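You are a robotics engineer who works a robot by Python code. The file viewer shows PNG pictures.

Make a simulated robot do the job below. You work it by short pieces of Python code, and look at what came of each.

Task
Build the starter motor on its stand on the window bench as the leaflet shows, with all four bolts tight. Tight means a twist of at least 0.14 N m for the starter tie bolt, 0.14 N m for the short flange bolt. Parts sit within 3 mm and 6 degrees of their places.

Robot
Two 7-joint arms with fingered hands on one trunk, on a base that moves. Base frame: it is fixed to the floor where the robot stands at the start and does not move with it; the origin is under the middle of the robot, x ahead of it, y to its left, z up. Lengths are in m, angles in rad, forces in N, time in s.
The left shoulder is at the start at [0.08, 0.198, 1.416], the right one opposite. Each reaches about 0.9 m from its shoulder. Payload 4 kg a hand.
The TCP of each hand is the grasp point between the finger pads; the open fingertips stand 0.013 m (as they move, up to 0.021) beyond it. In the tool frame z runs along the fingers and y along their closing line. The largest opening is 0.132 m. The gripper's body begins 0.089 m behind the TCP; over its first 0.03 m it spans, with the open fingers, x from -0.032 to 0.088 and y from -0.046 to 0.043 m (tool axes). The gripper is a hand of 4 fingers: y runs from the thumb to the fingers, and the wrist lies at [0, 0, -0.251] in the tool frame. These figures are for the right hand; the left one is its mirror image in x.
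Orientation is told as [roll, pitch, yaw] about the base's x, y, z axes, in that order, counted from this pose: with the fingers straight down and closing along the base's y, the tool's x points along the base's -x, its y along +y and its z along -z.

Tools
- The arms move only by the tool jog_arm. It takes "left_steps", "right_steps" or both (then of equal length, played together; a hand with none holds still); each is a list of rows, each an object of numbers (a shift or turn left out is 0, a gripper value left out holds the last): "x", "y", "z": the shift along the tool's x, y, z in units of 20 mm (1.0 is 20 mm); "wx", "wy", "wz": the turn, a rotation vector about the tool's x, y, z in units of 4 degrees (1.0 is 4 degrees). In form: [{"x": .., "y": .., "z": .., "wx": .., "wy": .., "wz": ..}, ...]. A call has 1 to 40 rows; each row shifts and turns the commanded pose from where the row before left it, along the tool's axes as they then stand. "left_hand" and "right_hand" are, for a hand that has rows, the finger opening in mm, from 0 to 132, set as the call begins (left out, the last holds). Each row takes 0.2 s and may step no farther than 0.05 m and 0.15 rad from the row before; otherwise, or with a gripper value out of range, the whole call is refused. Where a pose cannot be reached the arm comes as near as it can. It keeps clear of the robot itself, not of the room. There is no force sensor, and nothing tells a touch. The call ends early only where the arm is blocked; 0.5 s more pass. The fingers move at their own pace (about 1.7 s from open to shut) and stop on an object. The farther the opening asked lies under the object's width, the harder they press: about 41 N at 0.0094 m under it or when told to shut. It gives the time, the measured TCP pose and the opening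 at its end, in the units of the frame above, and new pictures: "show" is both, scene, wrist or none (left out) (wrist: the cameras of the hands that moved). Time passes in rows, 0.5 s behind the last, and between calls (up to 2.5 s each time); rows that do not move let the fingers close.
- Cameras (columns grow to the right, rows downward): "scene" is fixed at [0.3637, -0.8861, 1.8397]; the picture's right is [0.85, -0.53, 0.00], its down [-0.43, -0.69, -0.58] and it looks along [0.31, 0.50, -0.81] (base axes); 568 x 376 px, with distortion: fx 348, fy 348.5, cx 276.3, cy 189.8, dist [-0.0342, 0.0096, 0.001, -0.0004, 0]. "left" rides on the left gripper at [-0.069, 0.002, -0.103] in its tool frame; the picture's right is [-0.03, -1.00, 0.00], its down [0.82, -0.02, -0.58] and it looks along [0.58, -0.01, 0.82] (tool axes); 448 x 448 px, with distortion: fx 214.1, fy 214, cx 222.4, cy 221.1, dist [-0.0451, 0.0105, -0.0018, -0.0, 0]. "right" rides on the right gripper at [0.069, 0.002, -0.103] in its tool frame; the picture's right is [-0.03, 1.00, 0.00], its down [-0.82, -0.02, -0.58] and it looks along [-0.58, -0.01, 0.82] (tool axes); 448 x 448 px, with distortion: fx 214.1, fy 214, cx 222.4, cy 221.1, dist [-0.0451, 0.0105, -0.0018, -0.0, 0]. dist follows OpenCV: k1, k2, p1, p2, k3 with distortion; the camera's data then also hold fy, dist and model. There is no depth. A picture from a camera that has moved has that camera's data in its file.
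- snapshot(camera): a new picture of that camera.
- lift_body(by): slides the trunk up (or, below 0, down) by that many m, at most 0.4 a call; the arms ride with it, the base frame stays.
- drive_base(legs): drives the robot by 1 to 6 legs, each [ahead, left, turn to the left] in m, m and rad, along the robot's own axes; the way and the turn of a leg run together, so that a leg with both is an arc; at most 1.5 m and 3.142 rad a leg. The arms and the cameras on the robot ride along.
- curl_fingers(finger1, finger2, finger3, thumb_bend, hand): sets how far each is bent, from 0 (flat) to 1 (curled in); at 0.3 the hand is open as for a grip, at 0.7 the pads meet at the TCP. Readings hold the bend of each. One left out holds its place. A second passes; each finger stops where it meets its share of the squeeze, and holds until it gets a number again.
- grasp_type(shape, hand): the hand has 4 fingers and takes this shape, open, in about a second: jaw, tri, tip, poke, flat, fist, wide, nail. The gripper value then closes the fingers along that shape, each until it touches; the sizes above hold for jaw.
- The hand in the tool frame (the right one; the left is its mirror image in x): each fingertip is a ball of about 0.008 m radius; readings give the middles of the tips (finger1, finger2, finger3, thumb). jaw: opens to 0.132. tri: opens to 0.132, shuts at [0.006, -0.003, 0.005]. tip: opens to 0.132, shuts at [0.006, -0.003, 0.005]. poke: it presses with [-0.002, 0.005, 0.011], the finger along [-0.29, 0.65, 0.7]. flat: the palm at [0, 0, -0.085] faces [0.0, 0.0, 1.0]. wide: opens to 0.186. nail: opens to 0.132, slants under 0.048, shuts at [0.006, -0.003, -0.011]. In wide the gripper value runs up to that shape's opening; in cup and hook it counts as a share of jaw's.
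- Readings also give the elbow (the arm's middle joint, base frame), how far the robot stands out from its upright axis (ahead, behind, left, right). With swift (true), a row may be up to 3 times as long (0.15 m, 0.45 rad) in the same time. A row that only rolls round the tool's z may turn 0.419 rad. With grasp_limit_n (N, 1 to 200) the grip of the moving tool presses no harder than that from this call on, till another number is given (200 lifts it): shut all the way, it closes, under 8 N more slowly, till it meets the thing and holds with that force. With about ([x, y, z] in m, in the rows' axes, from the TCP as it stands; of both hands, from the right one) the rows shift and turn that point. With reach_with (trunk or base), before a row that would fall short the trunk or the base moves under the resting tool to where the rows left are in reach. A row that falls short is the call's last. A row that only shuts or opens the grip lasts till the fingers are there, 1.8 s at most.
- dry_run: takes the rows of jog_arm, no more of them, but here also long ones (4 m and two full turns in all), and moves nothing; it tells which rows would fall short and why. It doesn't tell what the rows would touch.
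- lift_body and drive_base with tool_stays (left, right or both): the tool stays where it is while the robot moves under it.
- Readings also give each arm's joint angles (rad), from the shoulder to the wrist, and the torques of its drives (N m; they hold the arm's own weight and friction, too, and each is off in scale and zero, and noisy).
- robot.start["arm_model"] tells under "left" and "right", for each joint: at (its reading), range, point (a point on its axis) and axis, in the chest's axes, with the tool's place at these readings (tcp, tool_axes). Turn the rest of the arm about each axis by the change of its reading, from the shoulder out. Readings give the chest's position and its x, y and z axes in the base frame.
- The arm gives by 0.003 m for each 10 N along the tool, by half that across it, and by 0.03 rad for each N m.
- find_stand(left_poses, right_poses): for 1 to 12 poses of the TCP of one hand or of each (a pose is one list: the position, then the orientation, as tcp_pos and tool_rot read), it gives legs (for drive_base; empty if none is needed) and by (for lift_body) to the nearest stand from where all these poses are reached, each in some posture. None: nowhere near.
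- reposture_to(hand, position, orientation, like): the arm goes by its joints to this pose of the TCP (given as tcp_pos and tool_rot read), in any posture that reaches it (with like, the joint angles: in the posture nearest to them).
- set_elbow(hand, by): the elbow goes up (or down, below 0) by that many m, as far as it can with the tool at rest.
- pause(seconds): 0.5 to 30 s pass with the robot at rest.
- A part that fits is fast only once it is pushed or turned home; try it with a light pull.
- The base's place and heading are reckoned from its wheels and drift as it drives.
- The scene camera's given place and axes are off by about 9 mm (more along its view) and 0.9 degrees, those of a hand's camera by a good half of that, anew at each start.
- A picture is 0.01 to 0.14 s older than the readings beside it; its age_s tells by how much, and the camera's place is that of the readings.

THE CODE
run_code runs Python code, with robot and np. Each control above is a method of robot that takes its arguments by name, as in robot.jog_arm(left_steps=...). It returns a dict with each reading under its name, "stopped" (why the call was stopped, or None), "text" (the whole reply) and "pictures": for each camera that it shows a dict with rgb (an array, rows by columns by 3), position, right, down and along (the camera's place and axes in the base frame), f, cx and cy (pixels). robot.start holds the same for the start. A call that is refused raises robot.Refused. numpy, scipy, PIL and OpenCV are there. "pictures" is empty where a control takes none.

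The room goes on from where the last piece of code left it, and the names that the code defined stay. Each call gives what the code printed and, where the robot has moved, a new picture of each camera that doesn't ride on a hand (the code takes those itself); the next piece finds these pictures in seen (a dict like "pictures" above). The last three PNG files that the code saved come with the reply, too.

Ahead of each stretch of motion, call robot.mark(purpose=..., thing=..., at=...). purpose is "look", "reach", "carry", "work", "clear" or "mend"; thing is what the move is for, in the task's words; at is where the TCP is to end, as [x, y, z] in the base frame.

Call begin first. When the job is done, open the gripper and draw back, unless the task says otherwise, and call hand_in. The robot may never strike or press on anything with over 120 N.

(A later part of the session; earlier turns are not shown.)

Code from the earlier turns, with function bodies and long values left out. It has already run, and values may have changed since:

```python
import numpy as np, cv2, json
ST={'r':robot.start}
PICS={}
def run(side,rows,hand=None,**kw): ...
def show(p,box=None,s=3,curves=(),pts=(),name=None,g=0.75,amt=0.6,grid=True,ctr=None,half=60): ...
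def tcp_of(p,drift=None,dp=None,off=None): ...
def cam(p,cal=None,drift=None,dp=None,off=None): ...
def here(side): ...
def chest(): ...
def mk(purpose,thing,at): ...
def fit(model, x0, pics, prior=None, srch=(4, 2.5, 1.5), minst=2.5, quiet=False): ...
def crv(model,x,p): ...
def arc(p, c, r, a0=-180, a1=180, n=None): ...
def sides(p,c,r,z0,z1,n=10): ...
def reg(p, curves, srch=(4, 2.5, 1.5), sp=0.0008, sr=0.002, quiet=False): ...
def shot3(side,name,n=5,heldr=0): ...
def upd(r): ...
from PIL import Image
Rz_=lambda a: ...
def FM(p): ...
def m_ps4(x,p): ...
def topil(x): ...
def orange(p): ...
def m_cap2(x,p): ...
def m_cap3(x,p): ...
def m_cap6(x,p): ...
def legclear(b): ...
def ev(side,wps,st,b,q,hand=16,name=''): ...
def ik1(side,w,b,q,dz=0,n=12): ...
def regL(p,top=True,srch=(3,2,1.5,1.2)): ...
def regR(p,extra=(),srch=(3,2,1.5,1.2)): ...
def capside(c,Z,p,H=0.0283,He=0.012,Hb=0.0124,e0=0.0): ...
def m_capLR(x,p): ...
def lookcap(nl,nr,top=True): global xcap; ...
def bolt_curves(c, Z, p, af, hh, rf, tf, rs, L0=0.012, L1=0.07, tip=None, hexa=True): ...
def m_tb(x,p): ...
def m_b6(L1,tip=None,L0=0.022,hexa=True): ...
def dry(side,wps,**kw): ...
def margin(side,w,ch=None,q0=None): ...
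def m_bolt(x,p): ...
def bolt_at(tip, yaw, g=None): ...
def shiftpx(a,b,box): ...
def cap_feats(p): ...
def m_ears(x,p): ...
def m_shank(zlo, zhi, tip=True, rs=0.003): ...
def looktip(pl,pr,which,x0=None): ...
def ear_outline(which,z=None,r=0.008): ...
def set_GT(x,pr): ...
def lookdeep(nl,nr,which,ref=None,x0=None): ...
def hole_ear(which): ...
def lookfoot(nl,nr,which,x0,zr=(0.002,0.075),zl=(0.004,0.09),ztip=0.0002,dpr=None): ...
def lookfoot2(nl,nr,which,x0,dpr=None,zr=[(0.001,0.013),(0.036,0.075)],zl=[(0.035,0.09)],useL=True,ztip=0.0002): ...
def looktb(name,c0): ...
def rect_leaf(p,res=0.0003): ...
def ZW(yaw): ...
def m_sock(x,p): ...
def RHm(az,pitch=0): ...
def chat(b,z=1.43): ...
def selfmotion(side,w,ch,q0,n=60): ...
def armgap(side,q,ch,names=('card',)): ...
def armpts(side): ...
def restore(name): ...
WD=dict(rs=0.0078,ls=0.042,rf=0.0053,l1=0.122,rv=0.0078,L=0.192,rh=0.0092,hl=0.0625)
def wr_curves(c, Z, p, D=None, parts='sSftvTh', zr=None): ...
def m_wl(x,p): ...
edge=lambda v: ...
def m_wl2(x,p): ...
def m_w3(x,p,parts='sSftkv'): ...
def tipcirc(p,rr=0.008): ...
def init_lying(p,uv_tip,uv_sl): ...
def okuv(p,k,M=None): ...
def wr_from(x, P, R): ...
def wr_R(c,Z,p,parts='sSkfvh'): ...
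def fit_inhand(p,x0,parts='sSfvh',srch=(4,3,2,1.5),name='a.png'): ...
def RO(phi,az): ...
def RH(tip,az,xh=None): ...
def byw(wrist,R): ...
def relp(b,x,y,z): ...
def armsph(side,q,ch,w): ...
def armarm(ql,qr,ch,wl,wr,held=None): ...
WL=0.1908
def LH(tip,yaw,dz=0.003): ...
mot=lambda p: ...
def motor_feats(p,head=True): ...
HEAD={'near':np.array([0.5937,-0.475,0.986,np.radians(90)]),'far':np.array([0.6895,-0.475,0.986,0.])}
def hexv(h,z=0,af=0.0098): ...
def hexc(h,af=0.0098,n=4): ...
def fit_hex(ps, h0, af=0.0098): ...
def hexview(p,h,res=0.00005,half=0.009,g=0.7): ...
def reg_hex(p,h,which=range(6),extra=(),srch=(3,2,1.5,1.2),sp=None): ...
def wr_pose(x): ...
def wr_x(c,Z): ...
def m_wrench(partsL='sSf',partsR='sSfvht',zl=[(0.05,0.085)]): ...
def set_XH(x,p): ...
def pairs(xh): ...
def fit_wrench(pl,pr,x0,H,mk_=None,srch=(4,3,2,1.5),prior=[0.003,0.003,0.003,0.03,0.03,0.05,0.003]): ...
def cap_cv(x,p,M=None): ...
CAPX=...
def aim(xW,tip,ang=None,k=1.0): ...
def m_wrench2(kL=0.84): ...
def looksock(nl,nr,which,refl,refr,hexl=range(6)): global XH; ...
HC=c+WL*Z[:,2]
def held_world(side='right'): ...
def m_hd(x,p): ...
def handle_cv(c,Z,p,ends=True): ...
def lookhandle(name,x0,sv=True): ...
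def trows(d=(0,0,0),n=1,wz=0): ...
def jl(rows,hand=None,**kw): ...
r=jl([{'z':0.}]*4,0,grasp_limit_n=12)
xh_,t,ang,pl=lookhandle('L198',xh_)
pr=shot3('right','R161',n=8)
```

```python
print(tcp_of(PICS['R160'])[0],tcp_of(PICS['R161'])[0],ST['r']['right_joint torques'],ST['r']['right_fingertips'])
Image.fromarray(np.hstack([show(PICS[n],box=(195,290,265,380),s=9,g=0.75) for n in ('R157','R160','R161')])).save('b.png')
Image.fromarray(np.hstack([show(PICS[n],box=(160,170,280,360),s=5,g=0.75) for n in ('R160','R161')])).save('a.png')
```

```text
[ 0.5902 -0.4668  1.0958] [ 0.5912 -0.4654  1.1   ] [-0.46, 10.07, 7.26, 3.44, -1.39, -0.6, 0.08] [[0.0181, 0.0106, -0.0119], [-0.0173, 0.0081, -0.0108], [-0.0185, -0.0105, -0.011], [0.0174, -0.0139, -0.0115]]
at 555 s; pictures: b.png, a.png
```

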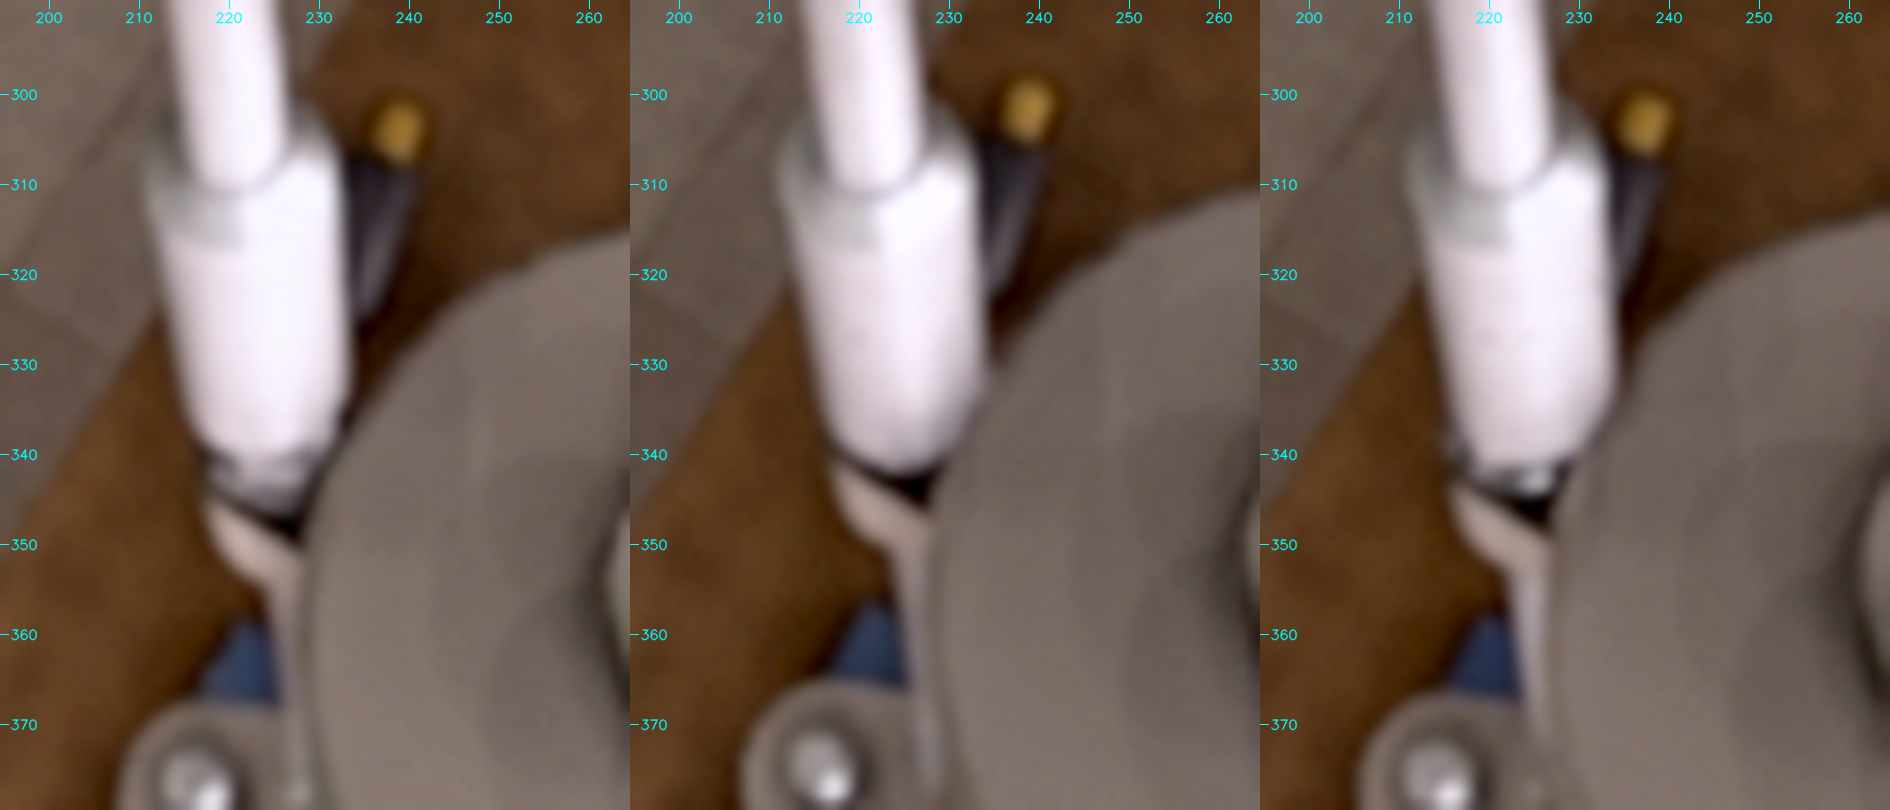

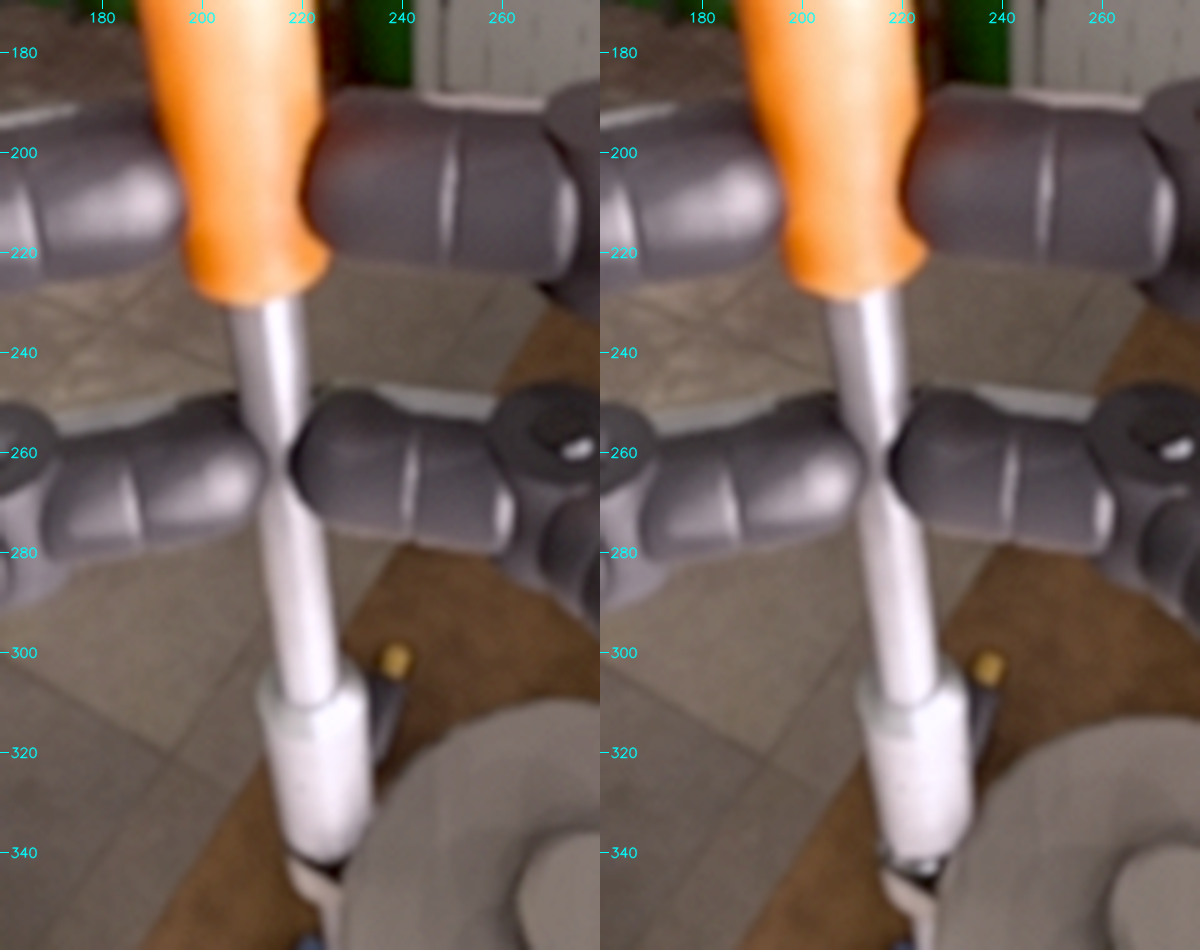

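```python
mk('mend','socket wrench handle',HC+[0,0,0.003])
r=jl([{'z':0.}]*4,44); print(r['left_fingertips'],r['left_joint torques'],r['right_joint torques'],r['t'])
```

```text
[[-0.0182, 0.0296, 0.0055], [0.0187, 0.0309, 0.0046], [0.0179, -0.0298, 0.0047], [-0.0186, -0.0308, 0.0055]] [0.03, 18.59, 13.63, 4.51, -0.01, -0.05, 0.11] [-0.45, 14.42, 11.22, 5.59, 1.2, 0.64, 0.09] 557.2
at 557 s; pictures: scene
```

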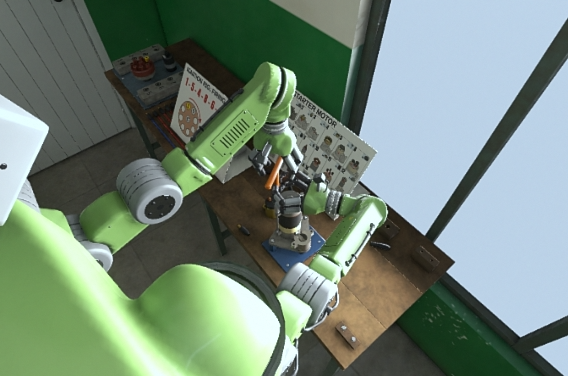

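```python
xh_,t,ang,pl=lookhandle('L199',np.r_[HC+[0.001,-0.003,0],np.radians(30)]); pr=shot3('right','R162',n=8); pr['dp']=PICS['R158']['dp'].copy()
print(tcp_of(PICS['R160'])[0],tcp_of(pr)[0],tcp_of(pl)[0],xh_)
Image.fromarray(np.hstack([show(PICS[n],box=(195,290,265,380),s=9,g=0.75) for n in ('R160','R161','R162')])).save('b.png')
Image.fromarray(np.hstack([show(pl,s=2,curves=crv(m_hd,xh_,pl)),show(pr,s=2)])).save('a.png')
```

```text
L199 handle in tool [-0.5  0.1 -1.8] turn -0.8 tips y [ 29.6  30.9 -29.8 -30.8] z [5.5 4.6 4.7 5.5]
[ 0.5902 -0.4668  1.0958] [ 0.5897 -0.4664  1.0955] [ 0.5936 -0.4768  1.1701] [ 0.5932 -0.4771  1.172   0.545 ]
at 557 s; pictures: b.png, a.png
```

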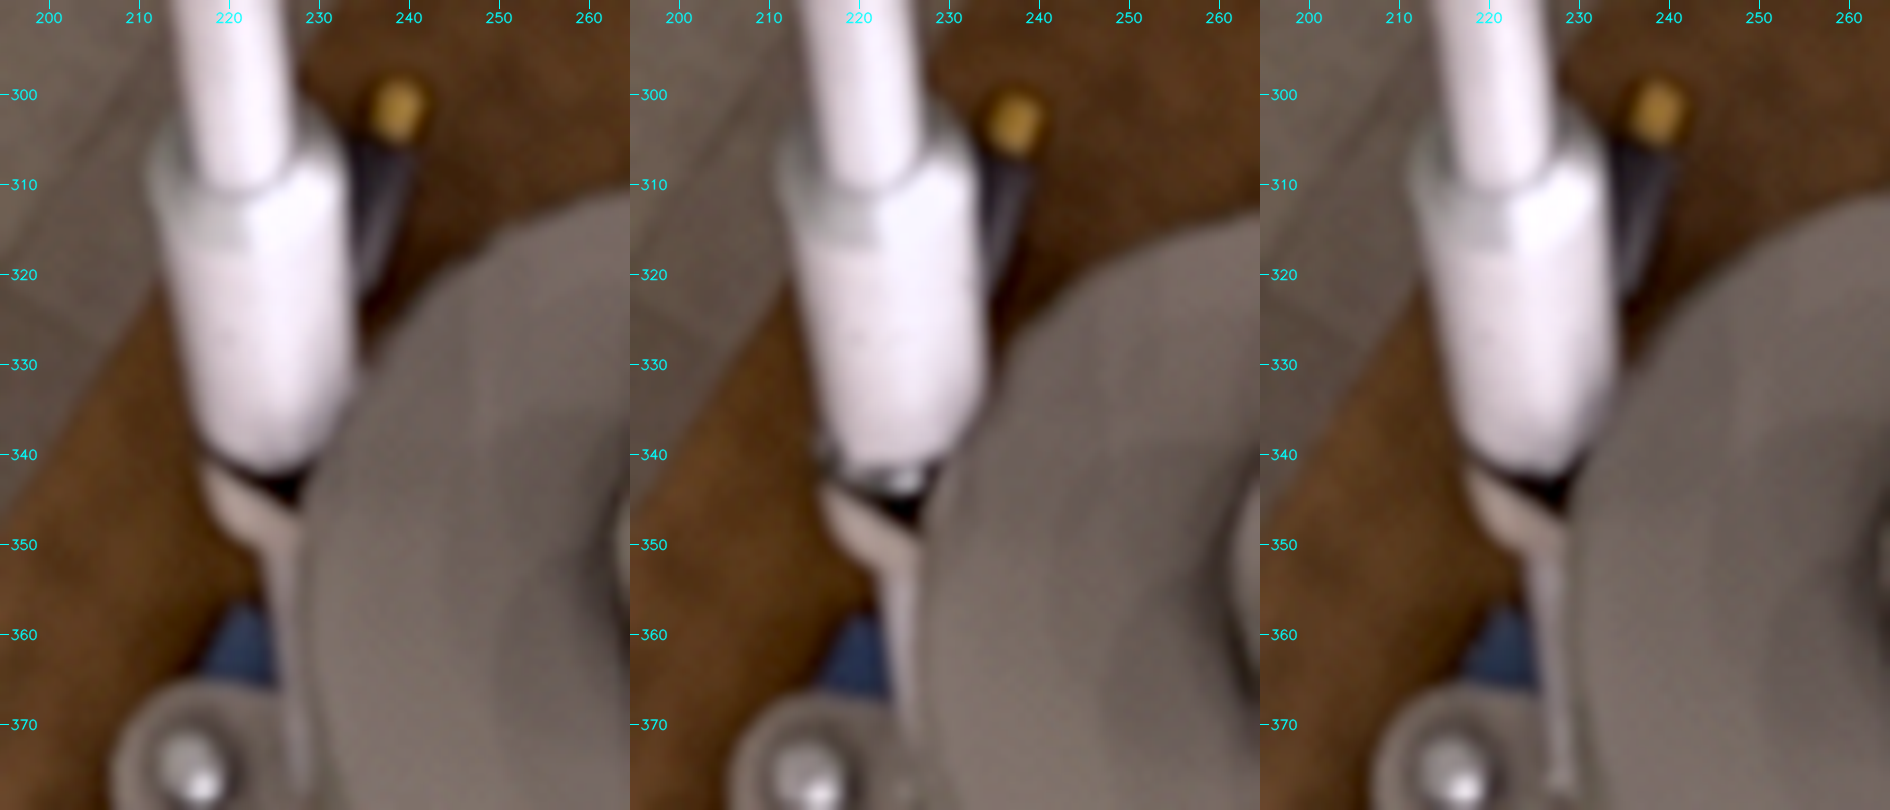

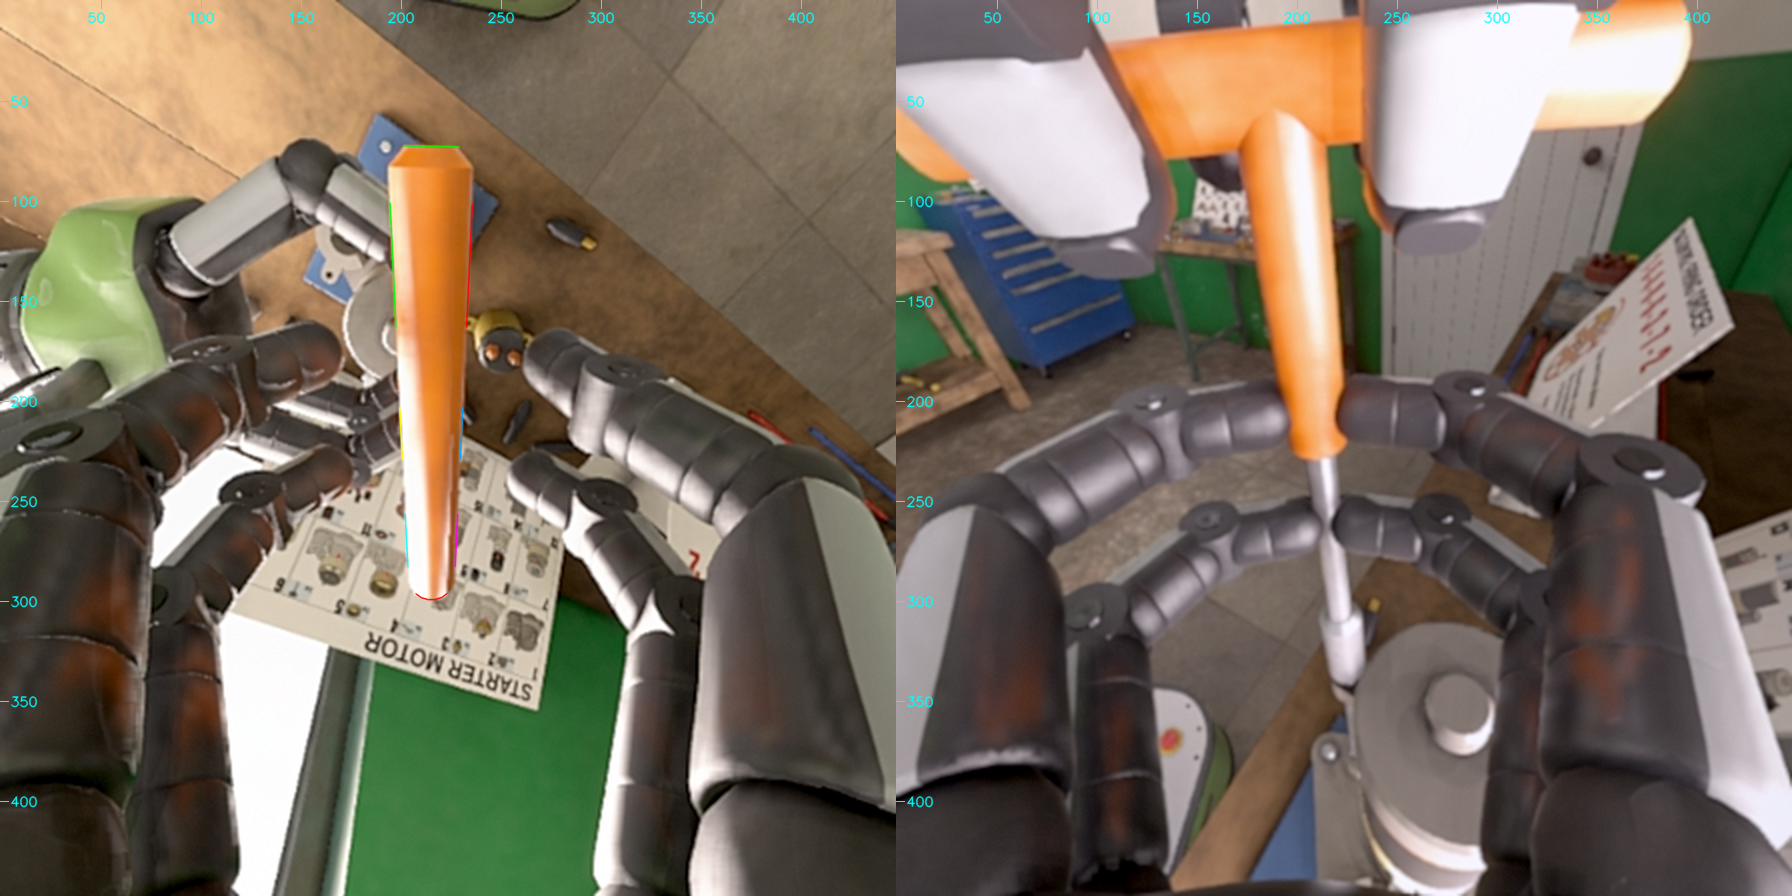

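```python
qR=np.array(ST['r']['right_joint angles']); qL=np.array(ST['r']['left_joint angles'])
print([armarm(qL+[0,0,0,0,0,0,a],qR,chest(),0.044,0.01) for a in np.radians(np.arange(90,-211,-30))])
rz=lambda a:{'wz':a/4}
rows=[{'z':-0.7},{'z':-0.7,'wz':-8/4},rz(-21),rz(-24),rz(-24),rz(-13.8)]
print(robot.dry_run(left_steps=rows+trows((0,0,28),3))['text'].split('\n')[0])
mk('reach','socket wrench handle',HC)
r=jl(rows); print(r['left_joint angles'],r['t'])
```

```text
[0.03, 0.031, 0.022, 0.024, 0.021, 0.032, 0.03, 0.031, 0.022, 0.024, 0.021]
every row is in reach
[-0.45, 0.319, 1.431, 0.305, 1.881, 2.826, 2.457] 559.0
at 559 s; pictures: scene
```

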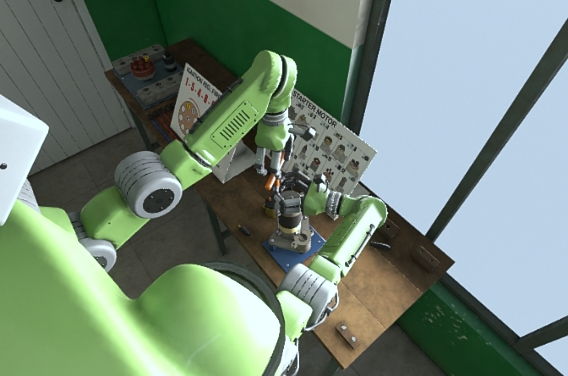

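```python
def handle_cv2(c,Z,p):
    D=WD; o=Z.T@(cam(p)[0]-c); M=np.array([[0,0,1.],[1,0,0],[0,1,0]]); qh={'_o':M.T@o}; C=[]
    for a,b in ((-0.056,-0.012),(0.012,0.056)): C+=[k@M.T for k in sides(qh,[0,0,0],D['rh'],a,b,12)]
    C+=sides({'_o':o},[0,0,0],D['rv'],-0.04,-0.02,5)
    for sg in (-1,1): C+=[arc(qh,[0,0,sg*0.0612],0.0058,-45,45,4)@M.T]
    return [okuv(p,k@Z.T+c,FM(p)) for k in C]
def m_hd2(x,p): return handle_cv2(np.array(x[:3]),Rz_(x[3]),p)
def lookfork(name,x0,n=6):
    pl=shot3('left',name,n=n); xh=fit(m_hd2,x0,[pl],prior=[0.004,0.004,0.002,0.1],srch=(6,4,3,2,1.5),quiet=True); P,R=tcp_of(pl); t=R.T@(xh[:3]-P)
    a=R.T@Rz_(xh[3])[:,0]; ang=np.degrees(np.arctan(-a[0]/a[1])); print(name,'handle in tool',(t*1000).round(1),'turn',ang.round(1),'world',xh[:3].round(4),np.degrees(xh[3]).round(1))
    return xh,t,ang,pl
xh2,t,ang,pl=lookfork('L200',xh_); pr=shot3('right','R163',n=6); pr['dp']=PICS['R158']['dp'].copy()
Image.fromarray(np.hstack([show(pl,s=2,curves=crv(m_hd2,xh2,pl)),show(pr,s=2)])).save('a.png')
```

```text
L200 handle in tool [-1.5  0.3 26.1] turn -0.1 world [ 0.5935 -0.4776  1.1692] 31.5
at 559 s; pictures: a.png
```

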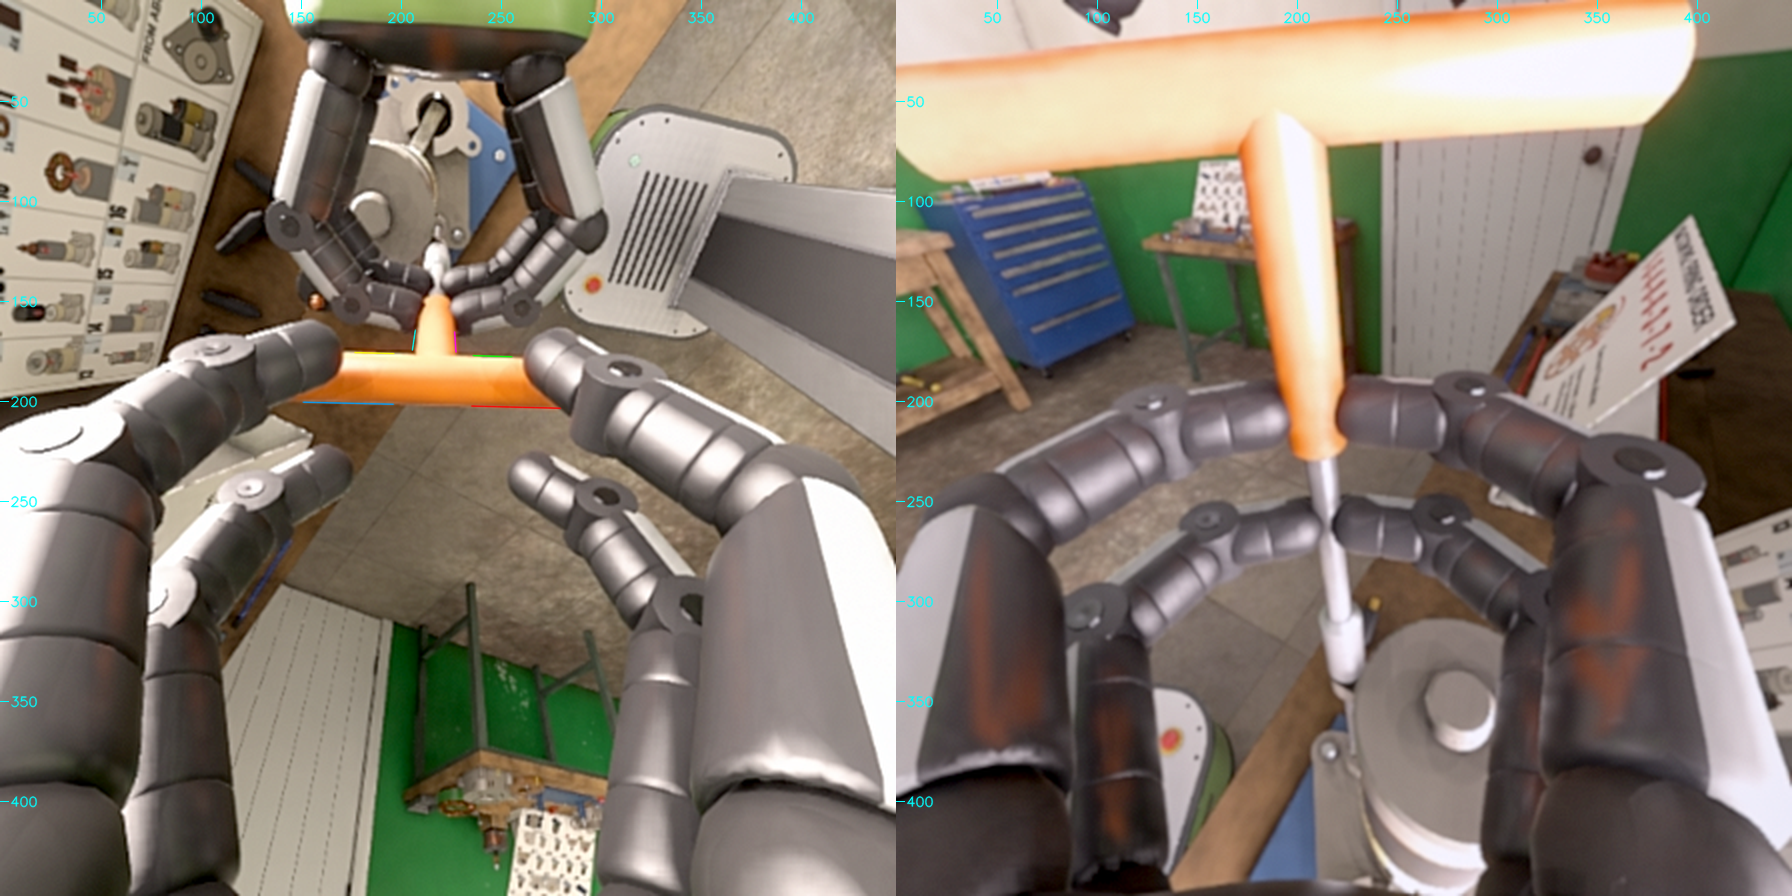

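```python
def jb(lrows,rrows=None,**kw):
    rrows=rrows or []; n=max(len(lrows),len(rrows)); pad=lambda a:list(a)+[{'z':0.}]*(n-len(a))
    r=upd(robot.jog_arm(left_steps=pad(lrows),right_steps=pad(rrows),**kw)); return r
mk('work','starter tie bolt',HC)
r=jb(trows((0,0,10),1)+trows((0,0,17),2),grasp_limit_n=4); print(r['left_joint torques'],r['right_joint torques'],r['right_fingertips'],here('left')[0])
assert r['left_joint torques'][2]>12
r=jl([rz(10),rz(20),rz(20),rz(10)]); print(r['left_joint torques'],r['left_joint angles'],r['right_joint torques'],r['right_fingertips'],r['t'])
```

```text
[-0.01, 18.74, 13.3, 4.47, 0.02, -0.03, 0.08] [-0.44, 15.38, 11.48, 5.88, 1.54, 0.81, 0.08] [[0.018, 0.0111, -0.0106], [-0.0173, 0.0081, -0.0108], [-0.0185, -0.0105, -0.011], [0.0175, -0.0146, -0.0099]] [ 0.594  -0.4768  1.1711]
[0.09, 18.98, 13.44, 4.12, 0.09, 0.17, 0.07] [-0.45, 0.281, 1.48, 0.22, 2.075, 2.608, 1.602] [-0.71, 14.33, 11.97, 6.13, 1.43, 0.87, 0.15] [[0.0178, 0.0099, -0.0119], [-0.0171, 0.0081, -0.0103], [-0.018, -0.0105, -0.0107], [0.0175, -0.0146, -0.0099]] 562.2
at 562 s; pictures: scene
```

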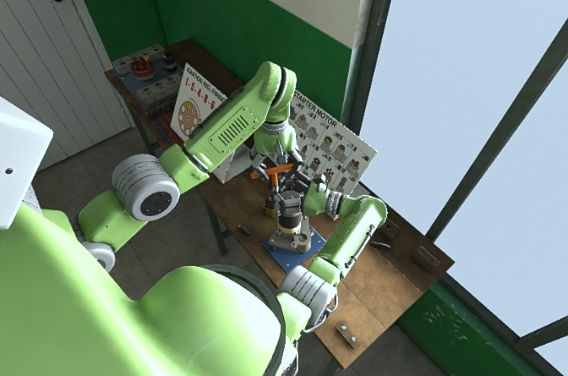

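```python
xh2,t,ang,pl=lookfork('L201',xh2+[0,0,0.002,-np.radians(54)]); pr=shot3('right','R164',n=6); pr['dp']=PICS['R158']['dp'].copy()
Image.fromarray(np.hstack([show(pl,s=2,curves=crv(m_hd2,xh2,pl)),show(pr,s=2)])).save('a.png')
Image.fromarray(np.hstack([show(PICS[n],box=(170,180,270,370),s=5,g=0.75) for n in ('R163','R164')])).save('b.png')
```

```text
L201 handle in tool [ 0.5 -0.9  0.4] turn -6.4 world [ 0.5939 -0.4751  1.1703] -22.4
at 562 s; pictures: a.png, b.png
```

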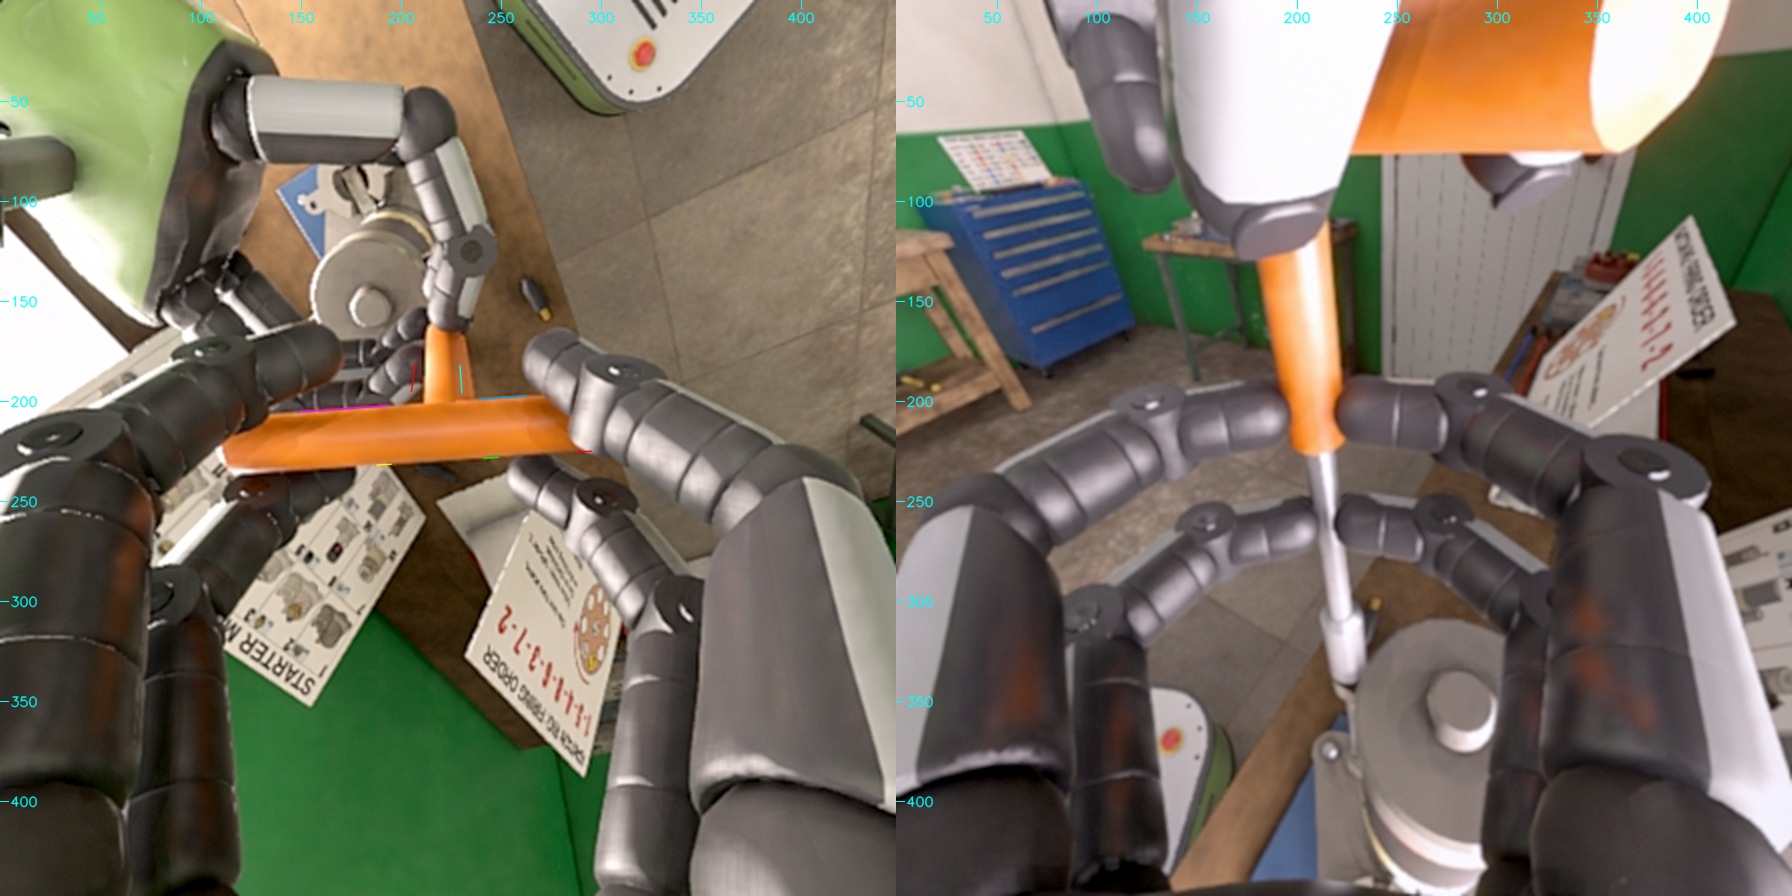

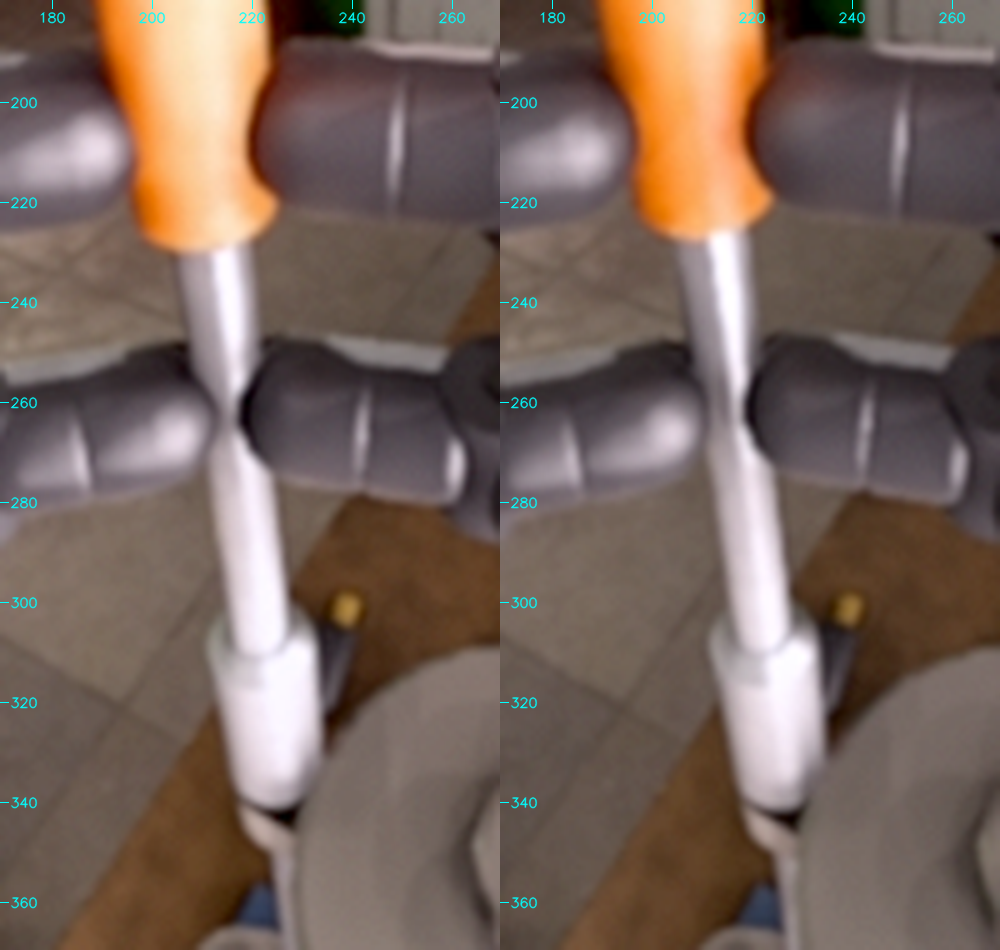

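```python
r=jl([rz(12),rz(22),rz(23),rz(23),rz(23),rz(15),rz(8)]); print(r['left_joint torques'],r['left_joint angles'],r['right_joint torques'],r['right_fingertips'],r['t'])
print([l for l in r['text'].split('\n') if 'allow' in l])
```

```text
[-4.1, 19.94, 13.83, 5.07, 2.13, 1.04, -0.05] [-0.449, 0.291, 1.506, 0.192, 2.065, 2.615, -0.609] [-5.54, 13.59, 11.46, 5.82, 1.32, 0.82, 0.03] [[0.0181, 0.0022, -0.0145], [-0.0176, 0.005, -0.0101], [-0.0173, -0.007, -0.0109], [0.0177, -0.0101, -0.011]] 564.1
["left joints allow a turn about the tool's z of: [2.443, -3.84]"]
at 564 s; pictures: scene
```

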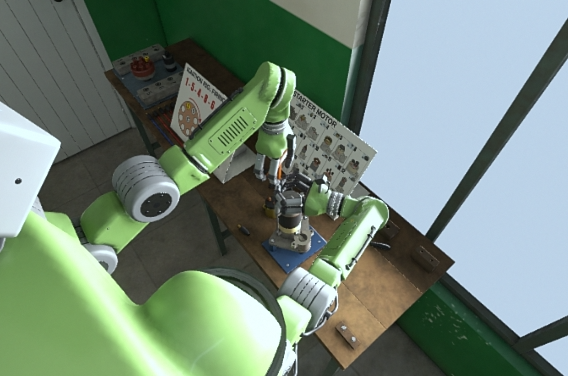

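```python
xh2,t,ang,pl=lookfork('L202',xh2+[0,0,0,-np.radians(126)]); pr=shot3('right','R165',n=8); pr['dp']=PICS['R158']['dp'].copy()
Image.fromarray(np.hstack([show(pl,s=2,curves=crv(m_hd2,xh2,pl)),show(pr,s=2)])).save('a.png')
Image.fromarray(np.hstack([show(PICS[n],box=(150,0,280,370),s=4,g=0.75) for n in ('R163','R165')])).save('b.png'); print(tcp_of(PICS['R163'])[0],tcp_of(pr)[0])
```

```text
L202 handle in tool [-2.3  2.   1.7] turn -5.0 world [ 0.591  -0.4735  1.1696] -149.9
[ 0.5899 -0.4667  1.0929] [ 0.5913 -0.4705  1.0941]
at 564 s; pictures: a.png, b.png
```

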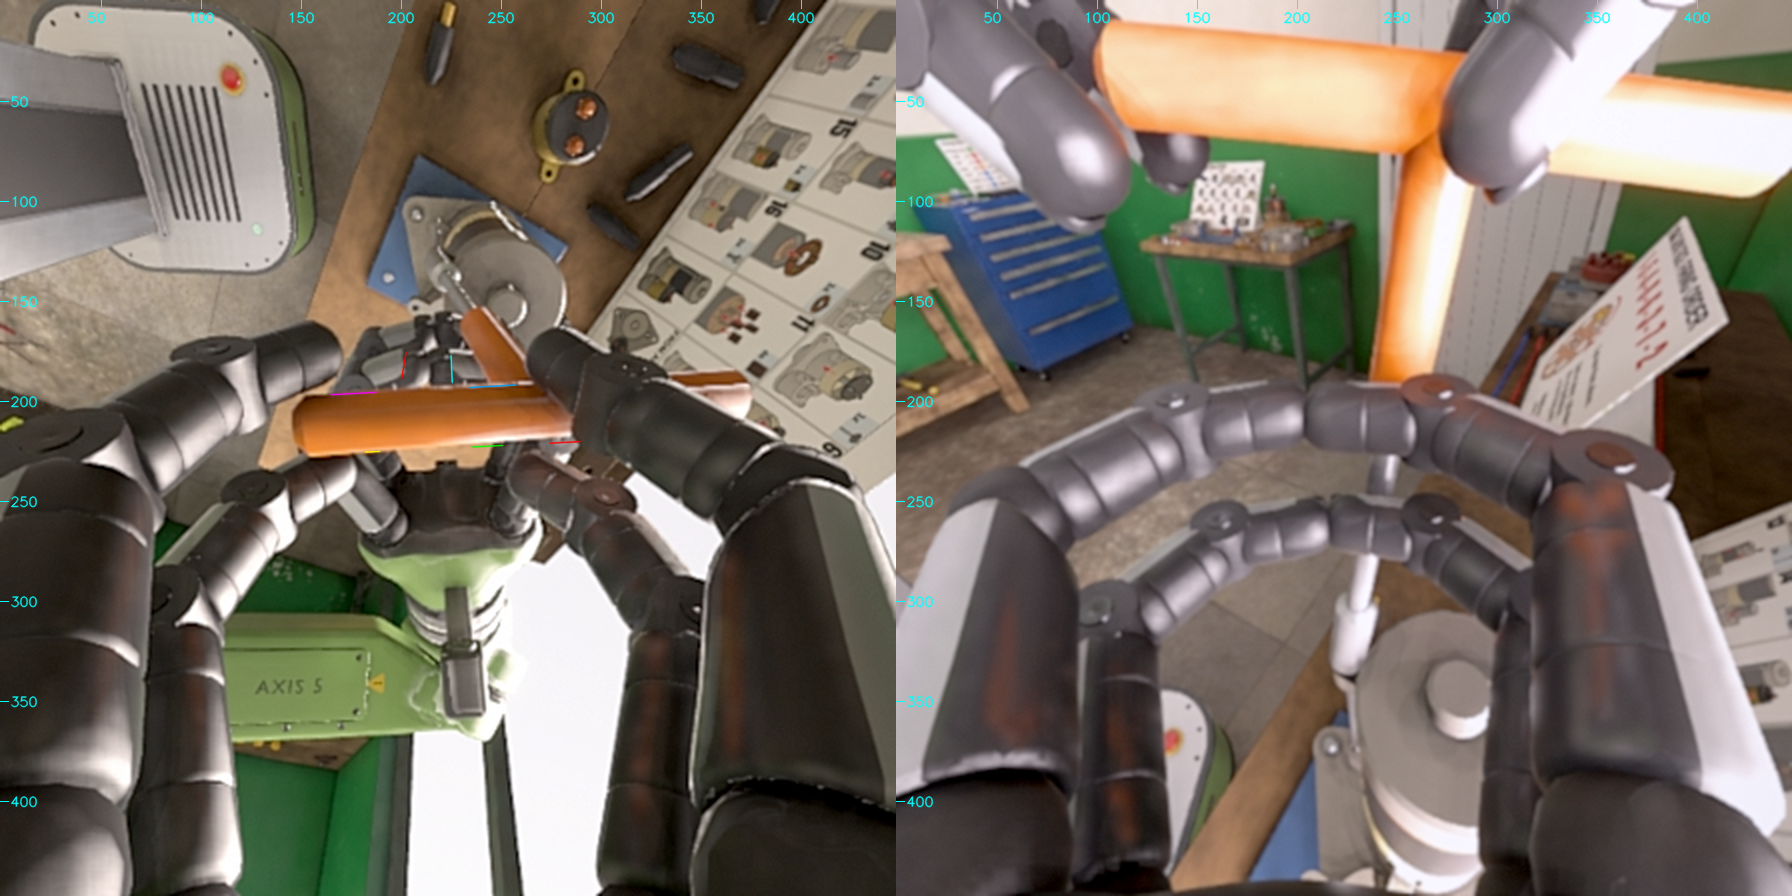

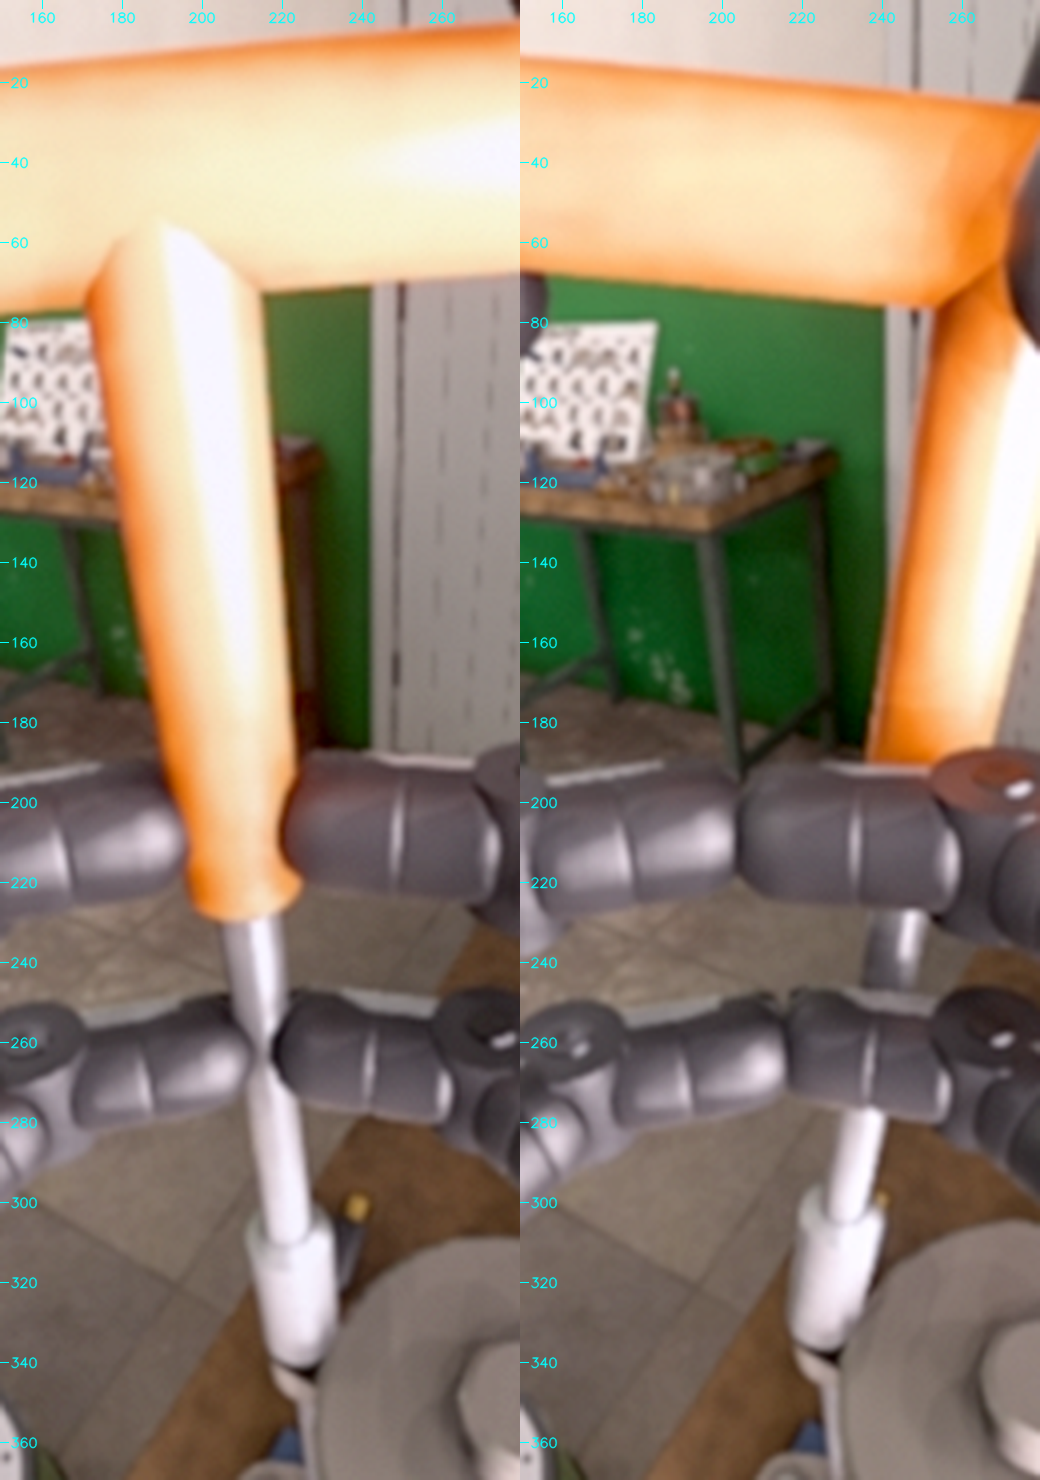

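```python
reg(pr,cap_cv(CAPX,pr),srch=(4,3,2,1.5),sp=np.array([0.004,0.004,0.001]),sr=0.0005)
reg(pl,cap_cv(CAPX,pl),srch=(4,3,2,1.5),sp=np.array([0.003,0.003,0.001]),sr=0.002)
def m_free(x,p):
    c,Z=wr_pose(x); q={'_o':Z.T@(cam(p)[0]-c)}; M=FM(p)
    if p['side']=='right': C=wr_curves(c,Z,p,WD,'sSfh',zr=[(0.05,0.085)])+[k@Z.T+c for k in sides(q,[0,0,0],WD['rv'],0.15,0.172,7)]
    else: C=wr_curves(c,Z,p,WD,'hT')+[k@Z.T+c for k in sides(q,[0,0,0],WD['rv'],0.126,0.16,7)]+wr_curves(c,Z,p,WD,'t')
    return [okuv(p,k,M) for k in C]
x0=np.array([0.5937,-0.475,0.981,0.105,0.085,np.radians(30)])
xF=fit(m_free,x0,[pl,pr],prior=[0.003,0.003,0.003,0.05,0.05,0.05],srch=(12,8,5,3,2,1.5)); print('tip-head',((xF[:3]-HEAD['near'][:3])*1000).round(1),np.degrees(xF[3:]).round(1))
c,Z=wr_pose(xF); P,R=tcp_of(pr); print('in right tool: sleeve at near pair',(R.T@(c+0.131*Z[:,2]-P)*1000).round(1),'shaft at far pair',(R.T@(c+0.095*Z[:,2]-P)*1000).round(1)); P,R=tcp_of(pl); print('handle in left tool',(R.T@(c+WL*Z[:,2]-P)*1000).round(1))
Image.fromarray(np.hstack([show(pl,box=(130,90,400,260),s=4,curves=crv(m_free,xF,pl)+crv(cap_cv,CAPX,pl)),cv2.resize(show(pr,s=2,curves=crv(m_free,xF,pr)),(680,680))])).save('a.png')
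Image.fromarray(np.hstack([show(pl,box=(195,105,265,175),s=12),show(pr,box=(195,295,265,365),s=12,curves=hexc(HEAD['near'],0.0106))])).save('b.png')
```

```text
reg R165 [-2.5  3.7  0.3  0.   0.   0. ] rms px 0.36 29
reg L202 [-0.2  0.5  0.   0.1  0.   0. ] rms px 0.4 49
fit [ 593.1 -472.6  978.3  115.8   77.   494.6] +- [0.19 0.28 0.06 1.44 1.96 6.66] rms px 0.39 n 88
tip-head [-0.6  2.4 -7.7] [ 6.6  4.4 28.3]
in right tool: sleeve at near pair [14.4 17.9 -2.6] shaft at far pair [-21.4  13.9  -1.2]
handle in left tool [ -5.6 -26.1   4.1]
at 564 s; pictures: a.png, b.png
```

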